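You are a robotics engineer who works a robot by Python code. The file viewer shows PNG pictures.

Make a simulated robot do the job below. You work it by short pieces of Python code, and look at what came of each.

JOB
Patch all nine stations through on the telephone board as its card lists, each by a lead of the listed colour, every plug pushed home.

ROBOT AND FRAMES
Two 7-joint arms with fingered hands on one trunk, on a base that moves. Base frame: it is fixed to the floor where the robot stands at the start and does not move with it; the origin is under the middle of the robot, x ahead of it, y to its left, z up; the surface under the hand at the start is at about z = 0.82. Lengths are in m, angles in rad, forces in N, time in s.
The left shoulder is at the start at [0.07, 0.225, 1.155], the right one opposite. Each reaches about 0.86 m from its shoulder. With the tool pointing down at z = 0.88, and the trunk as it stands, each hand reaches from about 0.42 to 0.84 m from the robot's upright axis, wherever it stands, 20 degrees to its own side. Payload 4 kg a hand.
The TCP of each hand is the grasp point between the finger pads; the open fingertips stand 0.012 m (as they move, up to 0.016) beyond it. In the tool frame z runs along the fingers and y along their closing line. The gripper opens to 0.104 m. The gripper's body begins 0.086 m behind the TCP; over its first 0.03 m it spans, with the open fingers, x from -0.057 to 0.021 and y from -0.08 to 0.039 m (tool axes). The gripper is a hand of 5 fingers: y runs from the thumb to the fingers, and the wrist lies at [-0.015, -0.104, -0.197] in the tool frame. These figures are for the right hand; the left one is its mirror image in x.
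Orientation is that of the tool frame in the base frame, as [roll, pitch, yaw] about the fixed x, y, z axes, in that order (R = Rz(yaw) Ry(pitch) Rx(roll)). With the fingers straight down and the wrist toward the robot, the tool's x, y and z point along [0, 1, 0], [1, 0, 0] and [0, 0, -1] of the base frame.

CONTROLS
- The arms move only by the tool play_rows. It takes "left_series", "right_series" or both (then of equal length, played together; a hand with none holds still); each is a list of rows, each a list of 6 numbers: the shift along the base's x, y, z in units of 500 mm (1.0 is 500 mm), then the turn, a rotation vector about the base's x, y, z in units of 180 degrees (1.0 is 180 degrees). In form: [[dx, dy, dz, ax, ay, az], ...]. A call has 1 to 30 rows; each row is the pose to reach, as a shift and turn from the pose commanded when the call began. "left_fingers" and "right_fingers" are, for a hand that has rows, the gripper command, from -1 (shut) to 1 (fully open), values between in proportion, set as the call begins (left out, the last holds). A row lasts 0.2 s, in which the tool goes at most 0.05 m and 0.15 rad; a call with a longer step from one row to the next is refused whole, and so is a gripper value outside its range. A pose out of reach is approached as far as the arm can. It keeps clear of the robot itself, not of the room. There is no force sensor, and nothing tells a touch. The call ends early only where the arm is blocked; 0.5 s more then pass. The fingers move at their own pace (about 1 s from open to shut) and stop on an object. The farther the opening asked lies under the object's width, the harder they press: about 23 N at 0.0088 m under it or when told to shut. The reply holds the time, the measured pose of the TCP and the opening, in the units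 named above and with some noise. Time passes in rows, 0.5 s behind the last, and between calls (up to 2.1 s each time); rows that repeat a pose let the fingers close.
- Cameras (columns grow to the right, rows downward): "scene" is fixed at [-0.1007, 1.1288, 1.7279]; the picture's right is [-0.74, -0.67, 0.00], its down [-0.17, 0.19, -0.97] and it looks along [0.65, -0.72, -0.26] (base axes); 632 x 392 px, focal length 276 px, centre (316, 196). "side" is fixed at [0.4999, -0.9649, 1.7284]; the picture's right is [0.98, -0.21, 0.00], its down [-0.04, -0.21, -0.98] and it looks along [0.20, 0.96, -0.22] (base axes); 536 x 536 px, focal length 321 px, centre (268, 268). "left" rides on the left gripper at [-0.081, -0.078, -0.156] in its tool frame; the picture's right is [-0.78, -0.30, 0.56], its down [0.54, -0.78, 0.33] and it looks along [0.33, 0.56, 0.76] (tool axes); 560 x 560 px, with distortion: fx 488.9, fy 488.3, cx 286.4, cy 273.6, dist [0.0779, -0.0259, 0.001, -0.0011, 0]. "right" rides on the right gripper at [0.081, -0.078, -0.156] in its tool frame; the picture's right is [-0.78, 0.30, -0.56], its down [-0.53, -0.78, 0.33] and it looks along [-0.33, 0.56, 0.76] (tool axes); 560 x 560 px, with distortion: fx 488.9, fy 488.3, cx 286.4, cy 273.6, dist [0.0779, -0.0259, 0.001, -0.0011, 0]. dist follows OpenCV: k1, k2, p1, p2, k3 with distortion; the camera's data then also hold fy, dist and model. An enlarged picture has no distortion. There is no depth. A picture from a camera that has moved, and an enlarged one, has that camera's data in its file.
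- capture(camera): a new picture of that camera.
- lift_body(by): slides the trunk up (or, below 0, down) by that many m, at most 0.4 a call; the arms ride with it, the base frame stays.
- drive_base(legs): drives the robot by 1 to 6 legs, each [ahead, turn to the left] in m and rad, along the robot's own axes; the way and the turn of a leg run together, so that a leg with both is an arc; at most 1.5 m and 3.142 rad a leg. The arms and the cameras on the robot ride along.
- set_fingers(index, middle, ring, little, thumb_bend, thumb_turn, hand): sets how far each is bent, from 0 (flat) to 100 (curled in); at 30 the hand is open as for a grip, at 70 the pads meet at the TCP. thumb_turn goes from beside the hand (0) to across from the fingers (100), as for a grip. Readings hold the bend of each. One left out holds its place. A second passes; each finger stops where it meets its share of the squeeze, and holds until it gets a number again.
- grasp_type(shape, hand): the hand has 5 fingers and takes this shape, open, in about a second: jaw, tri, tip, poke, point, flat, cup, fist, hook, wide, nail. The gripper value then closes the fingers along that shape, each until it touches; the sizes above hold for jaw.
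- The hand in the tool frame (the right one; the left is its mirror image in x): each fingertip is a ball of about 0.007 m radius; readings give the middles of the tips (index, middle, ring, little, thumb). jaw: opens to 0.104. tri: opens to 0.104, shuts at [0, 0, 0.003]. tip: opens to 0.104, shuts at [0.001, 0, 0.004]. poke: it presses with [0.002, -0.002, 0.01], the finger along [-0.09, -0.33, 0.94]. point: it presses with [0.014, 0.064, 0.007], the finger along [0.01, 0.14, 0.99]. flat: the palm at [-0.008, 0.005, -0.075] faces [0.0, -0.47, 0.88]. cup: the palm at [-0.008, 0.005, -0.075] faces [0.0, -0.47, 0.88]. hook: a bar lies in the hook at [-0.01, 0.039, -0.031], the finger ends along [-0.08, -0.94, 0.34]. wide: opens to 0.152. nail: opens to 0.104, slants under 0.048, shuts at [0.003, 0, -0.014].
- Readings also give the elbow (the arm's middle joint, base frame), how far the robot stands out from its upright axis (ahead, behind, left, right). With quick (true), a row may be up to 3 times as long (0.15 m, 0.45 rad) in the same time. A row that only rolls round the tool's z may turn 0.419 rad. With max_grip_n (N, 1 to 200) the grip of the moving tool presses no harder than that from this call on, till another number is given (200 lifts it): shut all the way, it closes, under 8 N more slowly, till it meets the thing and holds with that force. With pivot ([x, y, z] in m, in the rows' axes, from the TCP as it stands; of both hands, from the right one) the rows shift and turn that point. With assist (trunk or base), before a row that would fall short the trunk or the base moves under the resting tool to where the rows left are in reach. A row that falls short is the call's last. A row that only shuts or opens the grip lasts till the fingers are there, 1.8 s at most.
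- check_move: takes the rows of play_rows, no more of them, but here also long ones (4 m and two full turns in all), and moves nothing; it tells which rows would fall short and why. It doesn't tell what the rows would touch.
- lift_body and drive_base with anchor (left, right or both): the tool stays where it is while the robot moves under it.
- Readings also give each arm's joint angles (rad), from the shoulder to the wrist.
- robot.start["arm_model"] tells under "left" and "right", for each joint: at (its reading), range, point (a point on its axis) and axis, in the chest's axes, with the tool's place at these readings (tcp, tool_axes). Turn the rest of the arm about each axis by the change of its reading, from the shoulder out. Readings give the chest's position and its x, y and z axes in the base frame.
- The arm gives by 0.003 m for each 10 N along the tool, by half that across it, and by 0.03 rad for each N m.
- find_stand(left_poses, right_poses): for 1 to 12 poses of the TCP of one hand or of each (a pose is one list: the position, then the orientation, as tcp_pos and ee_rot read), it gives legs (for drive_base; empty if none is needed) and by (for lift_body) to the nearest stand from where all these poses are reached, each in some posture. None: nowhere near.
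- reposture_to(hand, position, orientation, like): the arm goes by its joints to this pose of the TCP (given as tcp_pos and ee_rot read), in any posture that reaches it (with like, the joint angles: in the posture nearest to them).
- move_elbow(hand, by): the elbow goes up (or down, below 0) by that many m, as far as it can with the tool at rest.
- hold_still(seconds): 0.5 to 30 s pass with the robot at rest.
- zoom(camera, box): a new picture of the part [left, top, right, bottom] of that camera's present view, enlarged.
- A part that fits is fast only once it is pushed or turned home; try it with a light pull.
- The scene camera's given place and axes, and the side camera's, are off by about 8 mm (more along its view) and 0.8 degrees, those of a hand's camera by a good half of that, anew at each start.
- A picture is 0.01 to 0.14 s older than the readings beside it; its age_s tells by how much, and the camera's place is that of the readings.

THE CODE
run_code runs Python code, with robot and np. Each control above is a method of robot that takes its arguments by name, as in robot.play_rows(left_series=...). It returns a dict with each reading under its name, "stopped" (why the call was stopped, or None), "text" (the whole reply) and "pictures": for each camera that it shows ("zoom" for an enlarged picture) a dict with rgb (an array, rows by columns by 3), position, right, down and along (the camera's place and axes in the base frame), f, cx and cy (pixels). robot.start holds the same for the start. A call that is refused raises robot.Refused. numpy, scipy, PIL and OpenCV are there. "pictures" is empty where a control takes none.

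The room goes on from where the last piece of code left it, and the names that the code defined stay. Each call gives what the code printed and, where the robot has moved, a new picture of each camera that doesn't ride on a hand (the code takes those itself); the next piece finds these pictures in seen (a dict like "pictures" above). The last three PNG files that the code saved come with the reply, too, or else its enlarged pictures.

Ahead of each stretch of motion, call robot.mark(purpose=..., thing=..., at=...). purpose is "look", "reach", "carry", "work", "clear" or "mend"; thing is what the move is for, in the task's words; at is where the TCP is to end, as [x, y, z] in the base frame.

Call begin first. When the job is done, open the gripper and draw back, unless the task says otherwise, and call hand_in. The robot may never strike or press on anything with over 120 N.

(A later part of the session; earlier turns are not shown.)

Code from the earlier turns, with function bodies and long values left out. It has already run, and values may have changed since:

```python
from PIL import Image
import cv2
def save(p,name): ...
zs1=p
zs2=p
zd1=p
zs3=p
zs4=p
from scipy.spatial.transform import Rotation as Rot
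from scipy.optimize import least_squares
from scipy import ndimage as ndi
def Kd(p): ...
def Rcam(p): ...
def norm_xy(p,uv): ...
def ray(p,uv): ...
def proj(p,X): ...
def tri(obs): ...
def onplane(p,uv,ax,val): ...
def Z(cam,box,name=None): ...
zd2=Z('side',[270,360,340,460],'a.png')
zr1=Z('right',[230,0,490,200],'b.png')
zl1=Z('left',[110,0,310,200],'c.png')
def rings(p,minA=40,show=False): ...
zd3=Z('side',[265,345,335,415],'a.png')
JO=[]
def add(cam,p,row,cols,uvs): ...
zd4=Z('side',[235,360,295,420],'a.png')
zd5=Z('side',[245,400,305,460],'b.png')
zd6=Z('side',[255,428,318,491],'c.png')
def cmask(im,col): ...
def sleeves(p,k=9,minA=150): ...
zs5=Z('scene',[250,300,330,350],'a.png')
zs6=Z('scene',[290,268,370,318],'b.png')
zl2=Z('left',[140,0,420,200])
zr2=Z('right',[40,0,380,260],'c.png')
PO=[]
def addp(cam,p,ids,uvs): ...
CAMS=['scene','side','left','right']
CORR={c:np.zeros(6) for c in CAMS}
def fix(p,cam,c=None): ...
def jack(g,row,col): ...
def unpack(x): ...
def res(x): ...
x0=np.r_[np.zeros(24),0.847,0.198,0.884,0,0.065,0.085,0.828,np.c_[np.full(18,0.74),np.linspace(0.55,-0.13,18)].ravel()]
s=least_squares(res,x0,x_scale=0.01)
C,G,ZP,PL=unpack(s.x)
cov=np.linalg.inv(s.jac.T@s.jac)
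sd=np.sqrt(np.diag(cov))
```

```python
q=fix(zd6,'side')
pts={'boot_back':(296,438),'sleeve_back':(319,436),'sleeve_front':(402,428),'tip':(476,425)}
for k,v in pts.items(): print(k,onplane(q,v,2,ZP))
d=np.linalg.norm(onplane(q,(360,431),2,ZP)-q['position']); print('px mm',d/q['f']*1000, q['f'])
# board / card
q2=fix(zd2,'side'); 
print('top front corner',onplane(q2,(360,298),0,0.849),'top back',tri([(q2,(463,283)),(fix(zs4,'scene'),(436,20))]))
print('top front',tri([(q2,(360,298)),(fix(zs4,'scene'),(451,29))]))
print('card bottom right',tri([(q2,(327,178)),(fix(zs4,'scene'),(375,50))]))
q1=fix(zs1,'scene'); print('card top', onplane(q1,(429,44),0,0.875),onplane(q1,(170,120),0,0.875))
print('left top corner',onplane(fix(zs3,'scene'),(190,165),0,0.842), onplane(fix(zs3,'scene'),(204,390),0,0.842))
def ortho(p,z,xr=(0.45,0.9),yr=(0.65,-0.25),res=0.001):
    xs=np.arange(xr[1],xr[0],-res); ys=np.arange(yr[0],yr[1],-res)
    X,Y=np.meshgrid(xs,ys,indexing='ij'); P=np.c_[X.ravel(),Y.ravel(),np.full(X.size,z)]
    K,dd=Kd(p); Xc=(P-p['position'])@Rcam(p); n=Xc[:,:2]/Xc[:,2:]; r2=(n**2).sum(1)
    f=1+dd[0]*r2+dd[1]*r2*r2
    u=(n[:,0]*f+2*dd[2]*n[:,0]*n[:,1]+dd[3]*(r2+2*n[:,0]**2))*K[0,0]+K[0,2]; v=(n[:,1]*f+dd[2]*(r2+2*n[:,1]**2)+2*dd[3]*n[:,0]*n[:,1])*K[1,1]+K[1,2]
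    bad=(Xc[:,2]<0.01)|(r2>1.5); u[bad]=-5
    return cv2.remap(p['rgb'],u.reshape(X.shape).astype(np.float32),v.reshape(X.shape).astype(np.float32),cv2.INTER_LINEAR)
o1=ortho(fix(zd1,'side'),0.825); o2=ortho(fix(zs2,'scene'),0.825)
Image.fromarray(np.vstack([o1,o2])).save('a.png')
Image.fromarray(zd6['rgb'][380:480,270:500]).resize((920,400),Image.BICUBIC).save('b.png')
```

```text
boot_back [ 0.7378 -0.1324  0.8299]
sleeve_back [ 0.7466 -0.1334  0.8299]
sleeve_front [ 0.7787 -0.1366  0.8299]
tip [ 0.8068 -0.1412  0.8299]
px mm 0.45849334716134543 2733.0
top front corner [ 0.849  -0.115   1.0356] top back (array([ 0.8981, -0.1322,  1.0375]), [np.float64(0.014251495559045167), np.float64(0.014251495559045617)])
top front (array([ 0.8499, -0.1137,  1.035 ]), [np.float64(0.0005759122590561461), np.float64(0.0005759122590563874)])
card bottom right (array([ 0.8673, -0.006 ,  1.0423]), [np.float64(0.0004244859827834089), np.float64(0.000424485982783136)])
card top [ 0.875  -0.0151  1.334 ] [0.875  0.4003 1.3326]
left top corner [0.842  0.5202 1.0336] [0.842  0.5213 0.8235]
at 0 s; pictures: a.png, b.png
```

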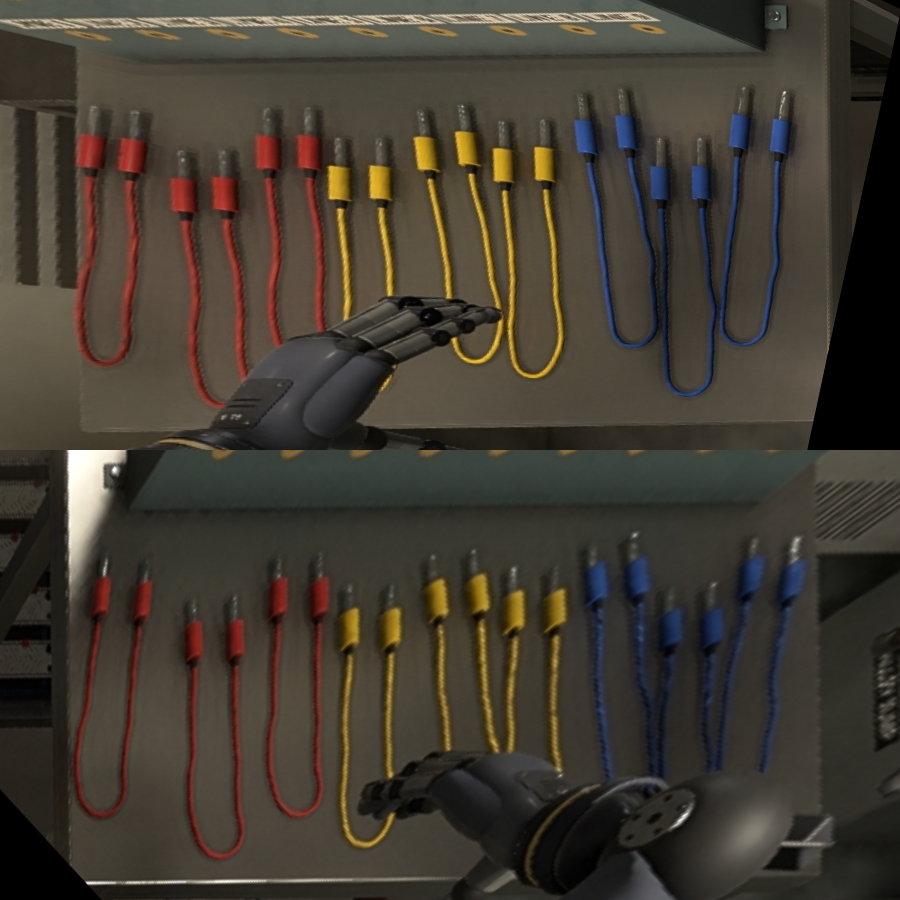

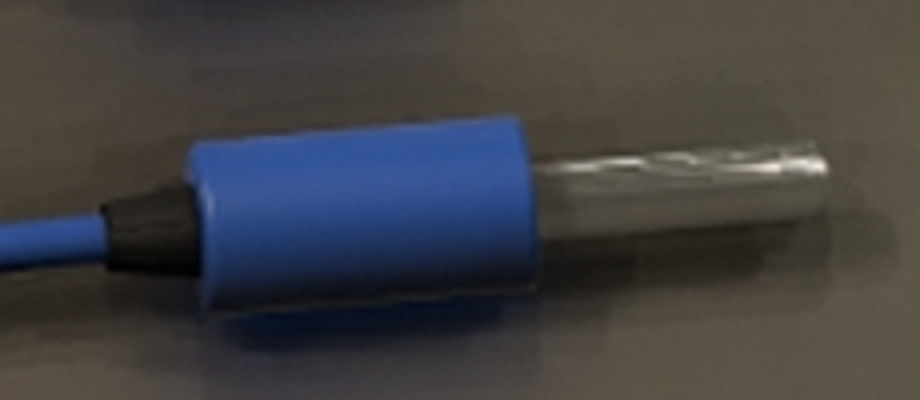

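```python
za=Z('side',[150,350,250,450],'a.png')
zb=Z('scene',[325,280,400,355],'b.png')
zc=Z('side',[0,330,290,536],'c.png')
```

```text
at 0 s; pictures: a.png, b.png, c.png
```

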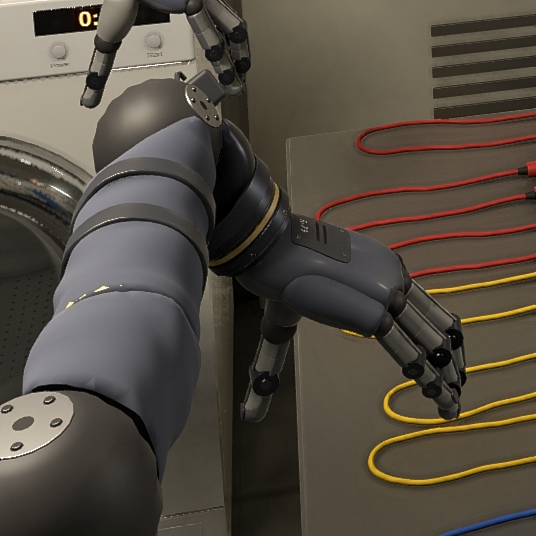

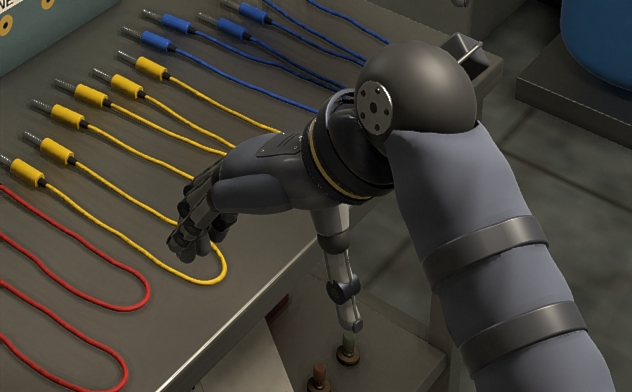

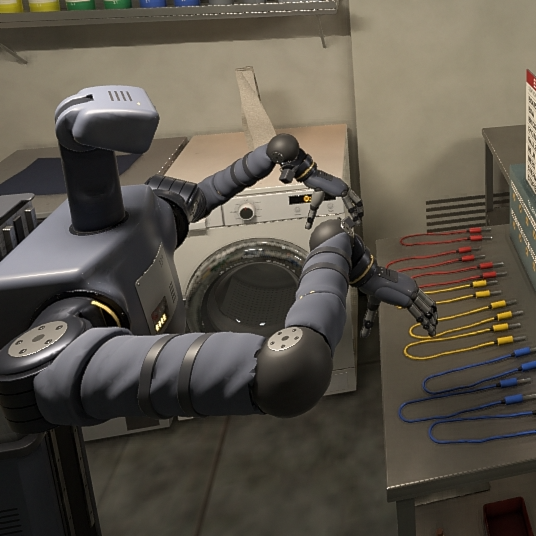

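```python
AM=robot.start['arm_model']
def fk(h,q,full=False):
    m=AM[h]; R=np.eye(3); t=np.zeros(3); pts=[]; axs=[]
    for i in range(7):
        p=np.array(m['point'][i]); a=np.array(m['axis'][i]); a=a/np.linalg.norm(a)
        pts.append(R@p+t); axs.append(R@a)
        Ri=Rot.from_rotvec(a*(q[i]-m['at'][i])).as_matrix()
        t=R@(p-Ri@p)+t; R=R@Ri
    T=np.array(m['tool_axes']).T
    if full: return R@np.array(m['tcp'])+t,R@T,np.array(pts),np.array(axs)
    return R@np.array(m['tcp'])+t,R@T
def ik(h,P,R,q0,w=0.003,n=60):
    rg=np.array(AM[h]['range']); q=np.array(q0,float)
    for it in range(n):
        p,Rr,pts,axs=fk(h,q,True)
        e=np.r_[P-p,0.3*Rot.from_matrix(R@Rr.T).as_rotvec()]
        if np.linalg.norm(e)<1e-4: break
        J=np.vstack([np.cross(axs,p-pts).T,0.3*axs.T])
        free=np.ones(7)
        for _ in range(3):
            Jf=J*free
            dq=Jf.T@np.linalg.solve(Jf@Jf.T+w*w*np.eye(6)*10,e)
            hit=((q+dq<rg[:,0])|(q+dq>rg[:,1]))&(free>0)
            if not hit.any(): break
            free[hit]=0
        dq*=min(1,0.3/(np.abs(dq).max()+1e-9)); q=np.clip(q+dq,rg[:,0],rg[:,1])
    return q,np.linalg.norm(e)
def grip_R(h,pitch,yaw=0,roll=0):
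    # plug axis along +x turned by yaw; index forward, thumb on the inner side
    z=np.array([np.sin(pitch),0,-np.cos(pitch)]); y=np.array([0,1. if h=='left' else -1.,0]); R=np.array([np.cross(y,z),y,z]).T
    return Rot.from_euler('z',yaw).as_matrix()@Rot.from_euler('x',roll).as_matrix()@R
def path_ik(h,q,P1,R1,n=12):
    p0,R0=fk(h,q); rv=Rot.from_matrix(R1@R0.T).as_rotvec()
    for s in np.linspace(0,1,n+1)[1:]:
        q,e=ik(h,p0+(P1-p0)*s,Rot.from_rotvec(rv*s).as_matrix()@R0,q)
    return q,e
for h in ('left','right'):
  for bx,by in [(0.15,0),(0.15,0.2)]:
    print(h,bx,by); q=np.array(AM[h]['at']); ch=np.array([bx,by,1.156])
    q,e=path_ik(h,q,np.array([0.70,0.3 if h=='left' else -0.05,0.95])-ch,grip_R(h,np.radians(33)))
    for P in [(0.75,0.55,0.83),(0.825,0.467,0.88),(0.825,0.335,0.88),(0.825,0.2,0.88),(0.825,0.07,0.88),(0.825,-0.058,0.88),(0.825,-0.058,0.965),(0.76,-0.134,0.83)][::1 if h=='left' else -1]:
        q,e=path_ik(h,q,np.array(P)-ch,grip_R(h,np.radians(33)),5); print('  ',P,np.round(q,2),round(e,4),fk(h,q,True)[2][3]+ch)
```

```text
left 0.15 0
   (0.75, 0.55, 0.83) [ 1.07  1.18 -1.42  1.5   0.5  -1.14  2.46] 0.0001 [0.347  0.5227 1.0899]
   (0.825, 0.467, 0.88) [ 1.21  0.93 -1.39  1.39  0.53 -1.34  2.38] 0.0 [0.4204 0.4778 1.0848]
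   (0.825, 0.335, 0.88) [ 1.22  0.72 -1.41  1.48  0.49 -1.6   2.55] 0.0 [0.4667 0.4272 1.0701]
   (0.825, 0.2, 0.88) [ 1.24  0.41 -1.43  1.4   0.47 -1.79  2.66] 0.0 [0.5137 0.3396 1.0572]
   (0.825, 0.07, 0.88) [ 1.25  0.06 -1.44  1.13  0.46 -1.85  2.72] 0.0 [0.5349 0.2249 1.0558]
   (0.825, -0.058, 0.88) [ 1.28 -0.3  -1.44  0.69  0.45 -1.79  2.73] 0.027 [0.517  0.1086 1.0695]
   (0.825, -0.058, 0.965) [ 1.43 -0.38 -1.39  0.62  0.49 -1.85  2.62] 0.0 [0.517  0.0849 1.1181]
   (0.76, -0.134, 0.83) [ 1.1  -0.38 -1.39  0.83  0.27 -1.86  2.81] 0.0392 [0.488  0.0849 1.0225]
left 0.15 0.2
   (0.75, 0.55, 0.83) [ 1.46  0.85 -1.96  1.74  0.62 -1.49  2.93] 0.0 [0.4505 0.6594 1.1236]
   (0.825, 0.467, 0.88) [ 1.52  0.56 -1.86  1.46  0.77 -1.56  2.82] 0.0 [0.5094 0.583  1.1358]
   (0.825, 0.335, 0.88) [ 1.49  0.23 -1.82  1.29  0.82 -1.69  2.9 ] 0.0 [0.5439 0.4818 1.1234]
   (0.825, 0.2, 0.88) [ 1.44 -0.18 -1.79  0.86  0.85 -1.71  2.86] 0.0 [0.5378 0.3474 1.1093]
   (0.825, 0.07, 0.88) [ 1.32 -0.4  -1.5   0.57  0.56 -1.66  2.68] 0.0568 [0.5074 0.2777 1.0854]
   (0.825, -0.058, 0.88) [ 1.31 -0.4  -1.51  0.6   0.59 -1.48  2.72] 0.1566 [0.5063 0.2777 1.0809]
   (0.825, -0.058, 0.965) [ 1.44 -0.4  -1.5   0.62  0.64 -1.56  2.75] 0.1589 [0.5135 0.2777 1.118 ]
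   (0.76, -0.134, 0.83) [ 1.26 -0.4  -1.53  0.67  0.64 -1.45  2.83] 0.2111 [0.5023 0.2777 1.0671]
right 0.15 0
   (0.76, -0.134, 0.83) [ 1.49  0.26 -2.    1.51 -2.26  1.69  0.02] 0.0 [ 0.5421 -0.2914  1.123 ]
   (0.825, -0.058, 0.965) [ 1.67  0.03 -1.85  1.16 -2.1   1.76 -0.27] 0.0 [ 0.5492 -0.2153  1.1837]
   (0.825, -0.058, 0.88) [ 1.53 -0.01 -1.92  1.09 -2.17  1.66 -0.2 ] 0.0 [ 0.5491 -0.2038  1.1354]
   (0.825, 0.07, 0.88) [ 1.28 -0.38 -1.44  0.59 -2.7   1.75 -0.43] 0.0188 [ 0.5081 -0.0857  1.074 ]
   (0.825, 0.2, 0.88) [ 1.38 -0.38 -1.63  0.68 -2.4   1.59 -0.34] 0.1079 [ 0.5136 -0.0856  1.0968]
   (0.825, 0.335, 0.88) [ 1.24 -0.38 -1.34  0.75 -2.69  1.51 -0.44] 0.2126 [ 0.5052 -0.086   1.0639]
   (0.825, 0.467, 0.88) [ 1.33 -0.38 -1.54  0.82 -2.46  1.34 -0.31] 0.3077 [ 0.5107 -0.0855  1.0839]
   (0.75, 0.55, 0.83) [ 1.4  -0.38 -1.72  0.92 -2.17  1.27 -0.17] 0.367 [ 0.5147 -0.0858  1.1021]
right 0.15 0.2
   (0.76, -0.134, 0.83) [ 1.3   0.82 -1.72  1.7  -2.6   1.57 -0.31] 0.0 [ 0.4495 -0.2533  1.0884]
   (0.825, -0.058, 0.965) [ 1.52  0.59 -1.6   1.52 -2.41  1.76 -0.49] 0.0 [ 0.5054 -0.1911  1.1408]
   (0.825, -0.058, 0.88) [ 1.39  0.56 -1.66  1.46 -2.5   1.65 -0.4 ] 0.0 [ 0.5053 -0.1828  1.1014]
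   (0.825, 0.07, 0.88) [ 1.37  0.23 -1.64  1.28 -2.48  1.77 -0.33] 0.0 [ 0.5389 -0.0826  1.0913]
   (0.825, 0.2, 0.88) [ 1.36 -0.17 -1.64  0.86 -2.47  1.77 -0.34] 0.0 [0.5346 0.0495 1.088 ]
   (0.825, 0.335, 0.88) [ 1.4  -0.39 -1.71  0.65 -2.35  1.65 -0.33] 0.0566 [0.5126 0.1186 1.1019]
   (0.825, 0.467, 0.88) [ 1.39 -0.39 -1.65  0.7  -2.35  1.52 -0.33] 0.1552 [0.5125 0.1187 1.1015]
   (0.75, 0.55, 0.83) [ 1.3  -0.39 -1.65  0.85 -2.35  1.55 -0.2 ] 0.2051 [0.5063 0.1187 1.0752]
at 0 s; pictures: none, as the robot has not moved
```

```python
def best_ik(h,P,R,stand,dz=0,seeds=None):
    bx,by,hd=stand; Rb=Rot.from_euler('z',hd).as_matrix(); Pc=Rb.T@(np.array(P)-[bx,by,1.156+dz]); Rc=Rb.T@R
    rg=np.array(AM[h]['range']); best=None
    base=np.array([1.22,0.5,-1.41,1.3,0.49,-1.6,2.55]) if h=='left' else np.array([1.39,0.3,-1.66,1.3,-2.5,1.65,-0.4])
    for d in (0,-0.5,0.5):
        q0=base.copy(); q0[2]+=d; q0[0]-=0.6*d
        q,e=ik(h,Pc,Rc,q0)
        m=np.minimum(q-rg[:,0],rg[:,1]-q)
        if e<1e-3 and (best is None or m.min()>best[0]): best=(m.min(),int(m.argmin()),q)
    return best
pit=np.radians(35)
for stand in [(0.15,0,0),(0.15,0,-0.25),(0.15,0,-0.45),(0.15,0.05,-0.45),(0.18,0,0)]:
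  for dz in (0,0.08):
    print(stand,dz)
    for h in ('left','right'):
        s=''
        for P in [(0.75,0.55,0.83),(0.825,0.467,0.88),(0.825,0.204,0.965),(0.825,0.138,0.88),(0.76,0.02,0.83),(0.825,-0.058,0.88),(0.72,-0.055,0.83),(0.76,-0.134,0.83)]:
            o=[]
            for roll in ([0] if P[2]<0.85 else [0,0.5]):
                b=best_ik(h,P,grip_R(h,pit,0,roll*(-1 if h=='left' else 1)),stand,dz)
                o.append('--' if b is None else '%.2f/%d'%(b[0],b[1]+1))
            s+=' | y%.2f '%P[1]+','.join(o)
        print('  ',h,s)
def pose6(P,R): return list(map(float,P))+list(map(float,Rot.from_matrix(R).as_euler('xyz')))
r=robot.find_stand(left_poses=[pose6(P,grip_R('left',pit)) for P in [(0.75,0.55,0.83),(0.825,0.467,0.88),(0.825,-0.058,0.88),(0.76,0.02,0.83)]]); print(r['text'])
```

```text
(0.15, 0, 0) 0
   left  | y0.55 0.66/7 | y0.47 0.61/6,0.78/7 | y0.20 0.21/6,0.32/7 | y0.14 0.17/6,0.34/6 | y0.02 0.06/6 | y-0.06 --,0.20/7 | y-0.06 -- | y-0.13 --
   right  | y0.55 -- | y0.47 --,-- | y0.20 --,-- | y0.14 --,0.05/2 | y0.02 0.20/2 | y-0.06 0.32/6,0.61/6 | y-0.06 0.25/6 | y-0.13 0.28/6
(0.15, 0, 0) 0.08
   left  | y0.55 0.57/7 | y0.47 0.65/7,0.90/7 | y0.20 0.22/6,0.39/6 | y0.14 0.28/6,0.33/7 | y0.02 0.20/6 | y-0.06 --,0.17/7 | y-0.06 0.12/2 | y-0.13 --
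   right  | y0.55 -- | y0.47 --,-- | y0.20 --,-- | y0.14 --,-- | y0.02 0.19/5 | y-0.06 0.35/2,0.60/5 | y-0.06 0.34/6 | y-0.13 0.40/6
(0.15, 0, -0.25) 0
   left  | y0.55 0.29/7 | y0.47 0.56/7,0.73/7 | y0.20 0.14/6,0.21/7 | y0.14 0.07/6,0.24/7 | y0.02 -- | y-0.06 0.05/6,0.11/7 | y-0.06 -- | y-0.13 --
   right  | y0.55 -- | y0.47 --,-- | y0.20 --,-- | y0.14 --,-- | y0.02 -- | y-0.06 0.00/2,0.30/2 | y-0.06 0.16/6 | y-0.13 0.34/2
(0.15, 0, -0.25) 0.08
   left  | y0.55 0.22/7 | y0.47 0.46/7,0.70/7 | y0.20 0.14/6,0.31/7 | y0.14 0.16/6,0.20/7 | y0.02 0.05/6 | y-0.06 0.17/6,0.11/7 | y-0.06 -- | y-0.13 0.10/2
   right  | y0.55 -- | y0.47 --,-- | y0.20 --,-- | y0.14 --,-- | y0.02 -- | y-0.06 --,0.25/2 | y-0.06 0.15/2 | y-0.13 0.27/2
(0.15, 0, -0.45) 0
   left  | y0.55 0.11/7 | y0.47 0.35/7,0.63/7 | y0.20 0.11/7,0.21/7 | y0.14 0.05/6,0.11/7 | y0.02 -- | y-0.06 --,0.08/6 | y-0.06 -- | y-0.13 --
   right  | y0.55 -- | y0.47 --,-- | y0.20 --,-- | y0.14 --,-- | y0.02 -- | y-0.06 --,-- | y-0.06 -- | y-0.13 0.09/2
(0.15, 0, -0.45) 0.08
   left  | y0.55 -- | y0.47 0.14/7,0.47/7 | y0.20 0.09/7,0.13/7 | y0.14 0.11/6,0.13/7 | y0.02 0.03/6 | y-0.06 0.03/6,0.19/7 | y-0.06 -- | y-0.13 0.15/2
   right  | y0.55 -- | y0.47 --,-- | y0.20 --,-- | y0.14 --,-- | y0.02 -- | y-0.06 --,-- | y-0.06 -- | y-0.13 0.01/2
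(0.15, 0.05, -0.45) 0
   left  | y0.55 0.07/7 | y0.47 0.27/7,0.45/7 | y0.20 --,0.18/6 | y0.14 --,0.12/7 | y0.02 -- | y-0.06 --,0.09/6 | y-0.06 -- | y-0.13 --
   right  | y0.55 -- | y0.47 --,-- | y0.20 --,-- | y0.14 --,-- | y0.02 -- | y-0.06 --,0.09/2 | y-0.06 0.10/2 | y-0.13 0.22/2
(0.15, 0.05, -0.45) 0.08
   left  | y0.55 -- | y0.47 0.15/7,0.26/7 | y0.20 0.06/7,0.12/7 | y0.14 0.07/6,0.13/7 | y0.02 0.03/6 | y-0.06 0.20/2,0.17/7 | y-0.06 -- | y-0.13 0.14/7
   right  | y0.55 -- | y0.47 --,-- | y0.20 --,-- | y0.14 --,-- | y0.02 -- | y-0.06 --,0.01/2 | y-0.06 0.05/2 | y-0.13 0.15/2
(0.18, 0, 0) 0
   left  | y0.55 0.59/7 | y0.47 0.57/6,0.74/6 | y0.20 0.15/6,0.26/7 | y0.14 0.09/6,0.28/6 | y0.02 -- | y-0.06 0.09/2,0.16/7 | y-0.06 -- | y-0.13 --
   right  | y0.55 -- | y0.47 --,-- | y0.20 --,-- | y0.14 --,0.13/2 | y0.02 0.23/6 | y-0.06 0.24/6,0.56/6 | y-0.06 0.20/6 | y-0.13 0.22/6
(0.18, 0, 0) 0.08
   left  | y0.55 0.50/7 | y0.47 0.60/7,0.82/7 | y0.20 0.15/6,0.33/6 | y0.14 0.19/6,0.28/7 | y0.02 0.12/6 | y-0.06 0.00/2,0.24/2 | y-0.06 0.06/6 | y-0.13 --
   right  | y0.55 -- | y0.47 --,-- | y0.20 --,-- | y0.14 --,0.07/2 | y0.02 0.21/6 | y-0.06 0.35/6,0.57/5 | y-0.06 0.27/6 | y-0.13 0.33/6
legs: [[0.0, -0.464], [0.1677, 0.0], [0.0, 0.202]]
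by: -0.1
at 0 s; pictures: scene, side
```

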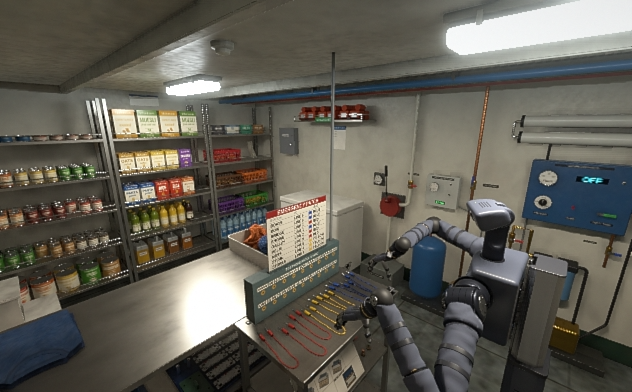

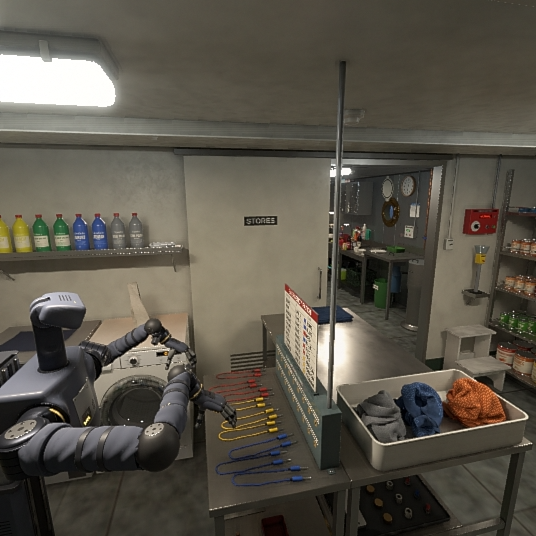

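```python
tests=[((0.75,0.552,0.83),0,0),((0.75,0.51,0.83),0.4,0),((0.825,0.467,0.88),0,0),((0.825,0.467,0.965),0,0),((0.72,0.26,0.83),0.3,0),((0.825,0.138,0.88),0,0),((0.76,0.02,0.83),0.1,0),((0.825,-0.058,0.88),0,0),((0.825,-0.058,0.88),0,-0.4),((0.825,-0.058,0.965),0,-0.4),((0.72,-0.055,0.83),0,0),((0.76,-0.134,0.83),-0.14,0)]
for stand in [(0.15,-0.08,0),(0.15,-0.15,0),(0.12,-0.15,0),(0.15,-0.15,-0.2),(0.15,-0.15,0.15),(0.15,-0.2,0)]:
  for dz in (0,0.08):
    o=[]
    for P,yw,rl in tests:
        b=best_ik('left',P,grip_R('left',pit,yw,rl),stand,dz); o.append('  --  ' if b is None else '%.2f/%d'%(b[0],b[1]+1))
    print(stand,dz,' '.join(o))
ps=fix(robot.start['pictures']['scene'],'scene')
for n,uv in [('tank bottom',(428,298)),('box',(385,285)),('wall foot',(470,300)),('yellow',(565,345)),('table leg',(386,385))]: print(n,onplane(ps,uv,2,0))
print('tank top',onplane(ps,(428,240),1,-1.2))
pd_=fix(robot.start['pictures']['side'],'side')
print('table corners',onplane(pd_,(209,510),2,0.822),onplane(pd_,(204,376),2,0.822))
Z('scene',[290,290,632,392],'a.png');Z('side',[170,440,370,536],'b.png');
```

```text
(0.15, -0.08, 0) 0 0.82/7 0.51/7 0.79/6 0.72/6 0.08/6 0.24/6 0.01/6 0.17/6 0.26/6 0.18/7   --   0.15/7
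(0.15, -0.08, 0) 0.08 0.72/7 0.43/7 0.77/7 0.78/6 0.17/7 0.33/6 0.15/6 0.24/2 0.23/7 0.25/6 0.09/6 0.16/2
(0.15, -0.15, 0) 0 1.00/4 0.63/7 0.95/6 0.88/6 0.18/6 0.34/6 0.06/6 0.16/6 0.27/6 0.21/6   --   0.12/6
(0.15, -0.15, 0) 0.08 0.76/4 0.55/7 0.85/4 0.94/6 0.22/7 0.42/6 0.18/6 0.27/6 0.29/7 0.26/6 0.09/6 0.26/6
(0.12, -0.15, 0) 0 0.83/4 0.68/7 0.83/4 0.92/4 0.22/6 0.40/6 0.13/6 0.25/6 0.35/6 0.28/6 0.03/6 0.20/6
(0.12, -0.15, 0) 0.08 0.53/4 0.61/4 0.61/4 0.84/4 0.27/7 0.49/6 0.25/7 0.37/7 0.33/7 0.34/6 0.17/7 0.30/7
(0.15, -0.15, -0.2) 0 0.74/7 0.46/7 0.87/7 0.92/6 0.14/7 0.29/7   --   0.05/6 0.19/6 0.13/7   --   0.01/6
(0.15, -0.15, -0.2) 0.08 0.69/7 0.40/7 0.77/7 0.87/7 0.13/7 0.37/6 0.10/7 0.15/6 0.20/7 0.18/6 0.05/6 0.14/6
(0.15, -0.15, 0.15) 0 0.84/4 0.70/7 0.83/4 0.91/6 0.20/6 0.40/6 0.13/6 0.26/6 0.35/6 0.28/6 0.03/6 0.20/6
(0.15, -0.15, 0.15) 0.08 0.55/4 0.62/4 0.61/4 0.84/4 0.30/7 0.49/6 0.26/6 0.23/2 0.35/7 0.35/6 0.18/6 0.19/2
(0.15, -0.2, 0) 0 0.72/4 0.74/7 0.82/4 0.91/4 0.29/6 0.42/6 0.11/6 0.18/6 0.29/6 0.24/6   --   0.13/6
(0.15, -0.2, 0) 0.08 0.31/4 0.58/4 0.60/4 0.83/4 0.27/7 0.50/6 0.23/6 0.28/6 0.33/7 0.28/6 0.13/6 0.25/6
tank bottom [ 0.7186 -1.4479  0.    ]
box [ 1.1572 -1.3611  0.    ]
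wall foot [ 0.3943 -1.7009  0.    ]
yellow [-0.3302 -1.5767  0.    ]
table leg [ 0.5556 -0.289   0.    ]
tank top [ 0.6981 -1.2     0.726 ]
table corners [ 0.4782 -0.1767  0.822 ] [0.4724 0.5699 0.822 ]
at 0 s; pictures: a.png, b.png
```

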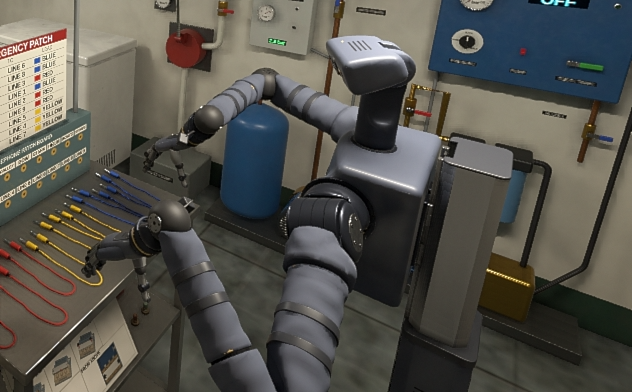

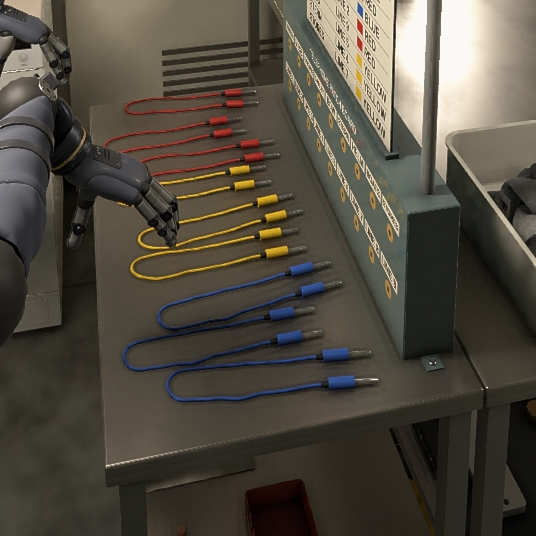

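```python
robot.mark(purpose='reach',thing='first blue lead',at=[0.74,0.03,0.93])
r=robot.grasp_type(shape='tip',hand='left'); print(r['text'])
Z('scene',[330,285,390,345],'a.png'); Z('side',[140,315,205,380],'b.png')
p=robot.capture(camera='left')['pictures']['left']; save(p,'c.png'); h1=p
```

```text
time_s: 0.9
left_tcp_pos: [0.3746, 0.4026, 0.9811]
left_ee_rot: [-3.14, 0.0, 1.571]
left_grip_width: 0.0983
left_shape: tip
left_bend: [31.0, 90.0, 93.0, 92.0, 30.0, 97.0]
left_fingertips: [[-0.0003, 0.0583, 0.0023], [0.0092, -0.0045, -0.0421], [0.0248, -0.0068, -0.0528], [0.0373, -0.0088, -0.055], [0.0002, -0.0586, 0.0027]]
left_joint angles: [-0.379, 1.063, 0.787, 2.372, 1.182, -1.555, 0.396]
left_elbow: [0.0285, 0.5168, 1.0127]
right_tcp_pos: [0.5105, -0.0086, 0.9812]
right_ee_rot: [3.139, 0.0, 1.568]
right_grip_width: 0.1037
right_shape: jaw
right_bend: [30.0, 30.0, 30.0, 30.0, 30.0, 97.0]
right_fingertips: [[0.0063, 0.0583, 0.0033], [-0.0118, 0.0597, 0.0042], [-0.0278, 0.0587, -0.0004], [-0.0428, 0.0566, -0.0193], [0.0004, -0.0595, 0.0007]]
right_joint angles: [1.696, 0.393, -1.632, 1.948, -2.114, 1.513, -1.555]
right_elbow: [0.3815, -0.3356, 1.1923]
trunk travel left (down, up): [-0.65, 0.29]
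robot x, y, heading: [0.0039, -0.0002, -0.002]
stands out: [0.587, 0.27, 0.595, 0.391]
chest position: [-0.0006, 0.0004, 1.1562]
chest axes: [[1.0, 0.0, -0.0001], [0.0, 1.0, -0.0001], [0.0001, 0.0001, 1.0]]
at 1 s; pictures: scene, side, a.png, b.png, c.png
```

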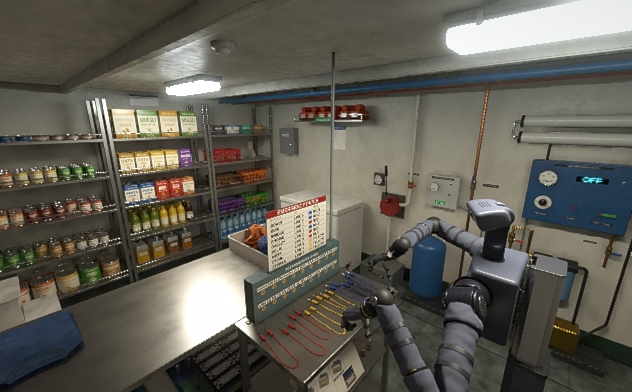

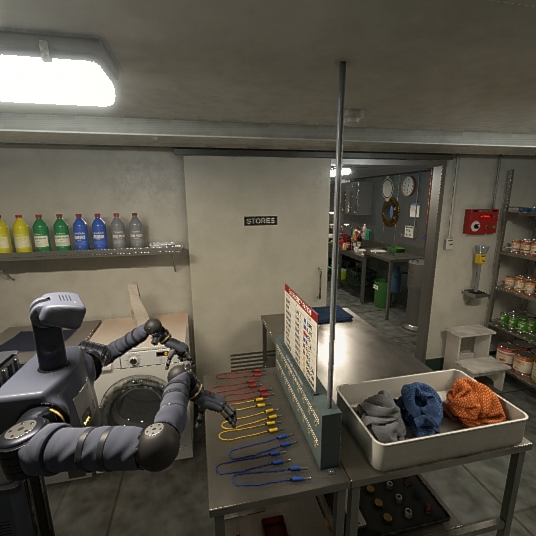

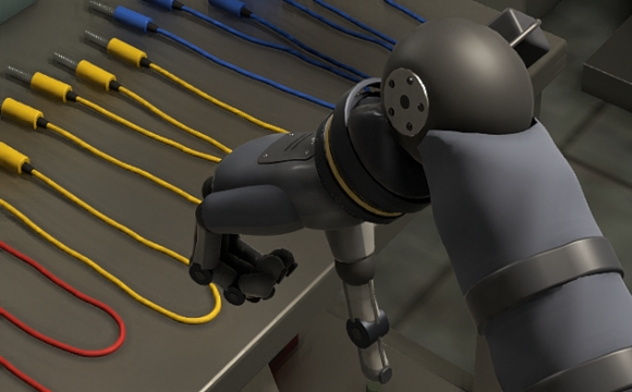

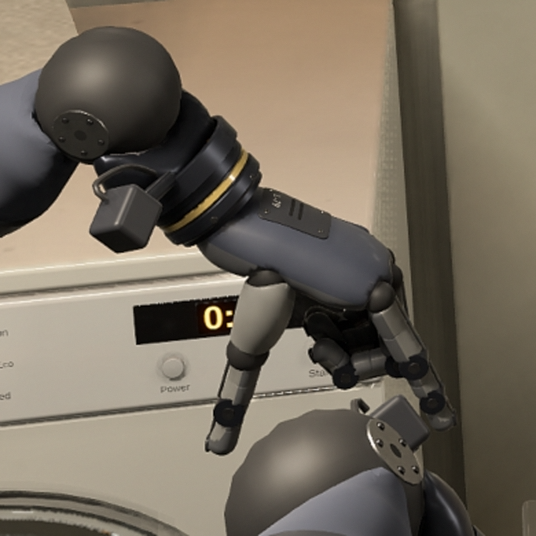

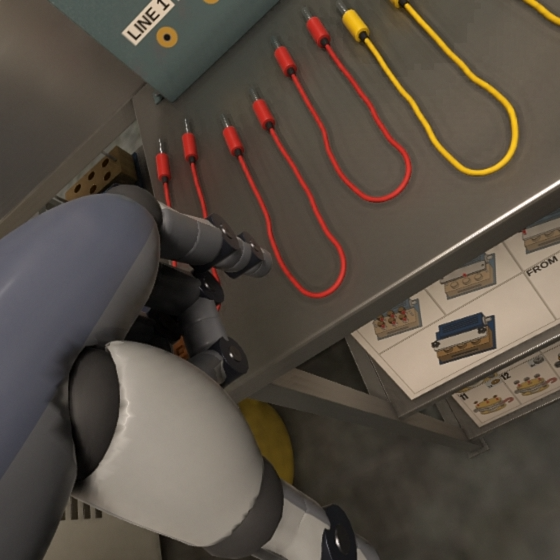

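```python
robot.mark(purpose='reach',thing='telephone board and leads',at=[0.485,0.263,1.06])
r=robot.lift_body(by=0.08); print(r['stopped'],r['chest position'])
r=robot.drive_base(legs=[[0,-0.9],[0.178,0],[0,0.9]]); print(r['text']); LAST=r
```

```text
None [-0.0001, 0.0004, 1.2352]
time_s: 8.7
left_tcp_pos: [0.4847, 0.2637, 1.0615]
left_ee_rot: [3.141, -0.001, 1.577]
left_grip_width: 0.0984
left_shape: tip
left_bend: [31.0, 93.0, 95.0, 96.0, 30.0, 97.0]
left_fingertips: [[-0.0003, 0.0583, 0.0023], [0.0086, -0.0045, -0.0468], [0.0254, -0.0063, -0.0556], [0.0371, -0.0079, -0.0618], [-0.0006, -0.0597, 0.0017]]
left_joint angles: [-0.377, 1.061, 0.784, 2.372, 1.182, -1.557, 0.396]
left_elbow: [0.1367, 0.3809, 1.0895]
right_tcp_pos: [0.6244, -0.1456, 1.0606]
right_ee_rot: [3.141, -0.002, 1.58]
right_grip_width: 0.1035
right_shape: jaw
right_bend: [30.0, 30.0, 30.0, 30.0, 30.0, 97.0]
right_fingertips: [[0.0063, 0.0583, 0.0033], [-0.0118, 0.0597, 0.0042], [-0.0278, 0.0587, -0.0004], [-0.0428, 0.0566, -0.0193], [0.0004, -0.0595, 0.0007]]
right_joint angles: [1.696, 0.393, -1.632, 1.948, -2.115, 1.513, -1.557]
right_elbow: [0.4952, -0.469, 1.2748]
trunk travel left (down, up): [-0.731, 0.209]
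robot x, y, heading: [0.1122, -0.1406, 0.007]
stands out: [0.588, 0.27, 0.595, 0.392]
chest position: [0.1126, -0.1402, 1.2367]
chest axes: [[1.0, 0.008, -0.0002], [-0.008, 1.0, 0.0003], [0.0002, -0.0003, 1.0]]
at 9 s; pictures: scene, side
```

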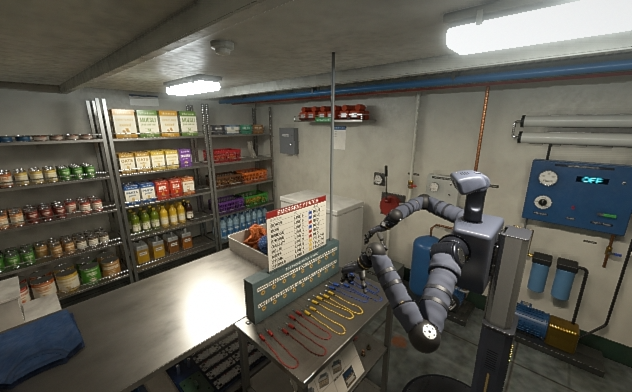

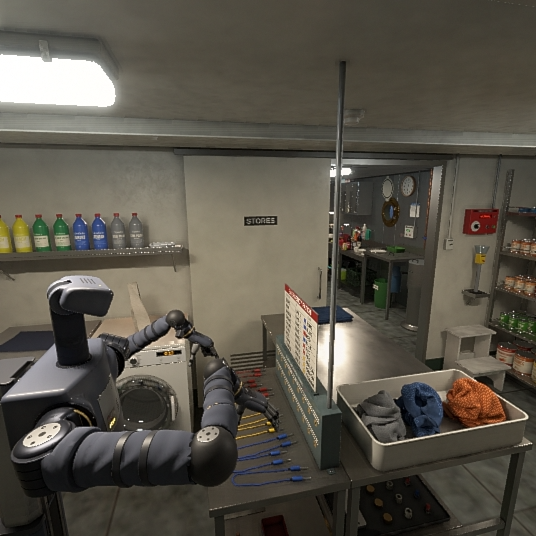

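```python
def cap(cam,name=None):
    global LASTC
    LASTC=robot.capture(camera=cam); p=LASTC['pictures'][cam]
    if name: save(p,name)
    return p
h2l=cap('left','a.png'); h2r=cap('right','b.png')
def RPY(e): return Rot.from_euler('xyz',e).as_matrix()
CMD={h:[np.array(LAST[h+'_tcp_pos']),RPY(LAST[h+'_ee_rot'])] for h in('left','right')}
def row_of(h,P,R):
    return list(map(float,np.r_[(np.array(P)-CMD[h][0])/0.5,Rot.from_matrix(R@CMD[h][1].T).as_rotvec()/np.pi]))
Rd=RPY([np.pi,0,np.pi/2])
def simcam(h,P,R):
    p=dict(h0_right if h=='right' else h0_left); P0=np.array(robot.start[h+'_tcp_pos']); R0=RPY(robot.start[h+'_ee_rot']); D=R@R0.T
    p['position']=P+D@(p['position']-P0)
    for k in('right','down','along'): p[k]=D@p[k]
    return p
for yw,tilt,P in [(1.7,0.3,(0.66,-0.50,0.98)),(1.9,0.3,(0.66,-0.50,0.98)),(1.5,0.3,(0.66,-0.50,0.98)),(1.5,0.4,(0.66,-0.50,0.98)),(1.3,0.4,(0.66,-0.50,0.98))]:
    R=Rot.from_euler('x',tilt).as_matrix()@Rot.from_euler('z',yw).as_matrix()@Rd
    c=simcam('right',np.array(P),R)
    print(yw,tilt,c['position'],np.round(proj(c,[jack(G,0,1),jack(G,0,9),jack(G,1,1),jack(G,1,9),[0.72,0.55,0.83],[0.72,-0.13,0.83]])).tolist())
R=Rot.from_euler('x',0.3).as_matrix()@Rot.from_euler('z',1.7).as_matrix()@Rd
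print(robot.check_move(right_series=[row_of('right',(0.66,-0.5,0.98),R)])['text'])
print(robot.check_move(left_series=[row_of('left',(0.72,0.218,0.90),grip_R('left',pit))])['text'])
```

```text
1.7 0.3 [ 0.5898 -0.6277  1.1025] [[416.0, 110.0], [415.0, 238.0], [450.0, 79.0], [472.0, 199.0], [363.0, 75.0], [308.0, 223.0]]
1.9 0.3 [ 0.6082 -0.6394  1.0989] [[464.0, 180.0], [445.0, 299.0], [501.0, 156.0], [508.0, 267.0], [415.0, 142.0], [339.0, 266.0]]
1.5 0.3 [ 0.5741 -0.6127  1.1072] [[360.0, 41.0], [379.0, 182.0], [391.0, 4.0], [430.0, 135.0], [300.0, 10.0], [271.0, 184.0]]
1.5 0.4 [ 0.5741 -0.6249  1.0953] [[330.0, 81.0], [356.0, 209.0], [356.0, 47.0], [403.0, 162.0], [271.0, 53.0], [252.0, 212.0]]
1.3 0.4 [ 0.5619 -0.6079  1.1025] [[267.0, 21.0], [316.0, 161.0], [289.0, -21.0], [357.0, 106.0], [199.0, -3.0], [212.0, 182.0]]
right hand would fall short: row 1 (row 1: joint 7 at its end (1 is at the shoulder); short by 0.192 m and 0.908 rad; another posture of the arm reaches the last pose; with assist the robot looks for a place from which the rows are in reach)
right fingertips at the last pose, as now bent (base frame): [[0.647, -0.444, 0.995], [0.664, -0.441, 0.995], [0.681, -0.44, 0.999], [0.696, -0.446, 1.017], [0.668, -0.555, 0.961]]
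every row is in reach
left fingertips at the last pose, as now bent (base frame): [[0.721, 0.277, 0.898], [0.685, 0.215, 0.933], [0.667, 0.212, 0.931], [0.654, 0.211, 0.93], [0.721, 0.159, 0.899]]
at 9 s; pictures: scene, side, a.png, b.png
```

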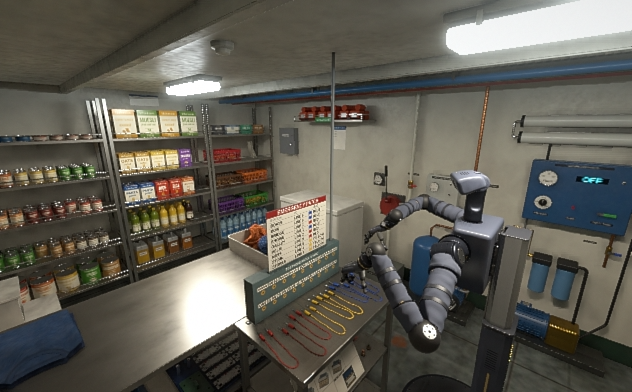

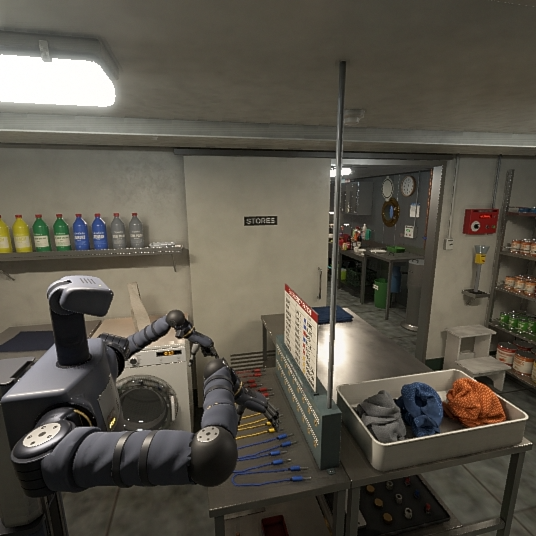

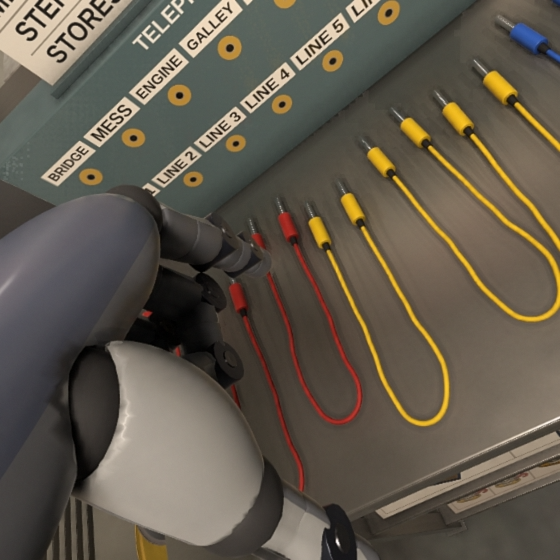

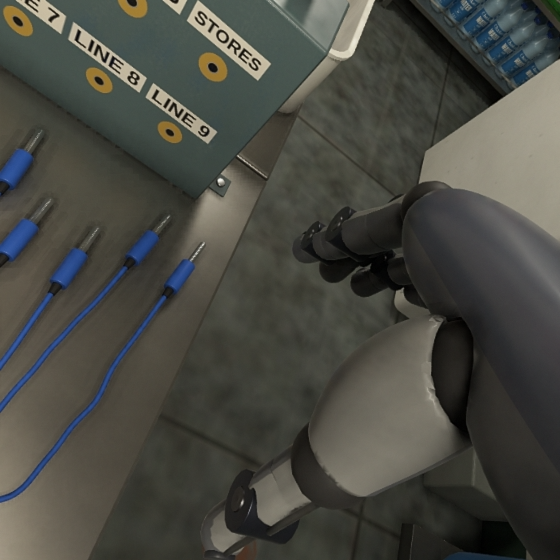

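```python
def samp(im,uv):
    return np.stack([ndi.map_coordinates(im[...,c].astype(float),[uv[:,1],uv[:,0]],order=1,mode='nearest') for c in range(3)],1)
def board_axes():
    return np.array([np.cos(G[3]),np.sin(G[3]),0]),np.array([-np.sin(G[3]),np.cos(G[3]),0]),np.array([0,0,1.])
RR=0.0115
def ring_fit(p,cam,k,minfrac=0.55,freeR=False):
    q=fix(p,cam); n,u,w=board_axes(); c0=jack(G,*k); off=np.zeros(2); im=p['rgb']; H,W=im.shape[:2]
    if (c0-q['position'])@q['along']<0.05: return None
    uv=proj(q,c0)[0]
    if not(8<uv[0]<W-8 and 8<uv[1]<H-8): return None
    th=np.linspace(0,2*np.pi,48,endpoint=False); rad=RR
    for it,span in enumerate((0.0065,0.004,0.002)):
        rs=np.arange(rad-span,rad+span,0.0001); pts=[]
        P=c0+(off[0]+np.outer(np.cos(th),rs))[...,None]*u+(off[1]+np.outer(np.sin(th),rs))[...,None]*w
        UV=proj(q,P.reshape(-1,3)); S=samp(im,UV).reshape(len(th),len(rs),3); UV=UV.reshape(len(th),len(rs),2)
        for i in range(len(th)):
            if UV[i].min()<1 or UV[i,:,0].max()>W-2 or UV[i,:,1].max()>H-2: continue
            f=S[i,:,0]-S[i,:,2]; g=-ndi.gaussian_filter1d(f,3,order=1); j=int(g.argmax())
            if j<6 or j>len(rs)-7: continue
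            a=f[max(0,j-14):j-5].mean(); b=f[j+6:j+15].mean(); o=S[i,j+6:j+15].mean(0); ii=S[i,max(0,j-14):j-5].mean(0)
            if a-b<25 or b>22 or o[1]<o[0]-4 or not(0.6<ii[1]/ii[0]<0.92): continue
            lo,hi=max(0,j-10),min(len(rs),j+11); gg=np.clip(g[lo:hi]-0.2*g[j],0,None); r_=(gg*rs[lo:hi]).sum()/gg.sum()
            pts.append(off+r_*np.array([np.cos(th[i]),np.sin(th[i])]))
        if len(pts)<(minfrac if it==2 else 0.3)*len(th): return None
        pts=np.array(pts)
        s=least_squares(lambda x:np.linalg.norm(pts-x[:2],axis=1)-x[2],np.r_[off,rad],loss='cauchy',f_scale=0.0002,x_scale=0.001)
        off=s.x[:2]; rad=float(np.clip(s.x[2],0.009,0.014))
    return dict(uv=proj(q,c0+off[0]*u+off[1]*w)[0],off=off,rad=s.x[2],n=len(pts),rms=float(np.median(np.abs(s.fun))))
def zoom_at(cam,P,size,name=None,base=None):
    base=base or robot.capture(camera=cam)['pictures'][cam]
    H,W=base['rgb'].shape[:2]; uv=proj(fix(base,cam),P)[0]; sw=size; sh=size*H/W
    l=int(np.clip(uv[0]-sw/2,0,W-sw)); t=int(np.clip(uv[1]-sh/2,0,H-sh))
    return Z(cam,[l,t,l+sw,t+int(round(sh))],name)
JO2=[]
def add_rings(p,cam,verbose=True,minfrac=0.6):
    for row in(0,1):
        for c in range(1,10):
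            f=ring_fit(p,cam,(row,c),minfrac)
            if f and f['rms']<0.0002 and abs(f['rad']-RR)<0.001:
                JO2.append((cam,p,(row,c),f['uv']))
                if verbose: print(cam,(row,c),np.round(f['off']*1000,2),round(f['rad']*1000,2),f['n'],round(f['rms']*1000,2))
zl3=Z('left',[60,0,280,220]); zl4=Z('left',[240,0,460,220]); zr3=Z('right',[0,0,250,250])
for p,c in [(zl3,'left'),(zl4,'left'),(zr3,'right'),(zr1,'right'),(zl1,'left'),(zs4,'scene'),(zd2,'side')]: add_rings(p,c)
```

```text
left (0, 2) [ 1.09 -3.49] 11.25 48 0.09
left (0, 3) [ 0.39 -3.94] 11.27 48 0.09
left (1, 1) [ 1.24 -1.77] 11.22 48 0.09
left (1, 2) [ 0.71 -2.12] 11.24 48 0.09
left (1, 3) [ 0.08 -2.47] 11.26 48 0.09
left (1, 4) [-0.7  -2.82] 11.27 48 0.08
left (0, 4) [-0.49 -4.36] 11.29 48 0.09
left (0, 5) [-1.61 -4.79] 11.2 48 0.12
left (0, 6) [-2.89 -5.21] 11.33 43 0.09
right (0, 7) [-1.63 -0.13] 11.12 48 0.09
right (0, 8) [-1.72  0.04] 11.11 48 0.07
right (0, 9) [-1.79  0.2 ] 11.11 48 0.08
right (1, 9) [-1.73  0.27] 11.11 48 0.07
right (0, 7) [-0.08 -0.36] 11.13 41 0.08
right (0, 8) [-0.12 -0.3 ] 11.11 48 0.07
right (0, 9) [-0.12 -0.23] 11.1 48 0.07
right (1, 9) [-0.13 -0.13] 11.11 48 0.08
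left (0, 1) [ 0.11 -0.18] 11.19 48 0.08
at 9 s; pictures: 041_zoom.png, 042_zoom.png, 043_zoom.png
```

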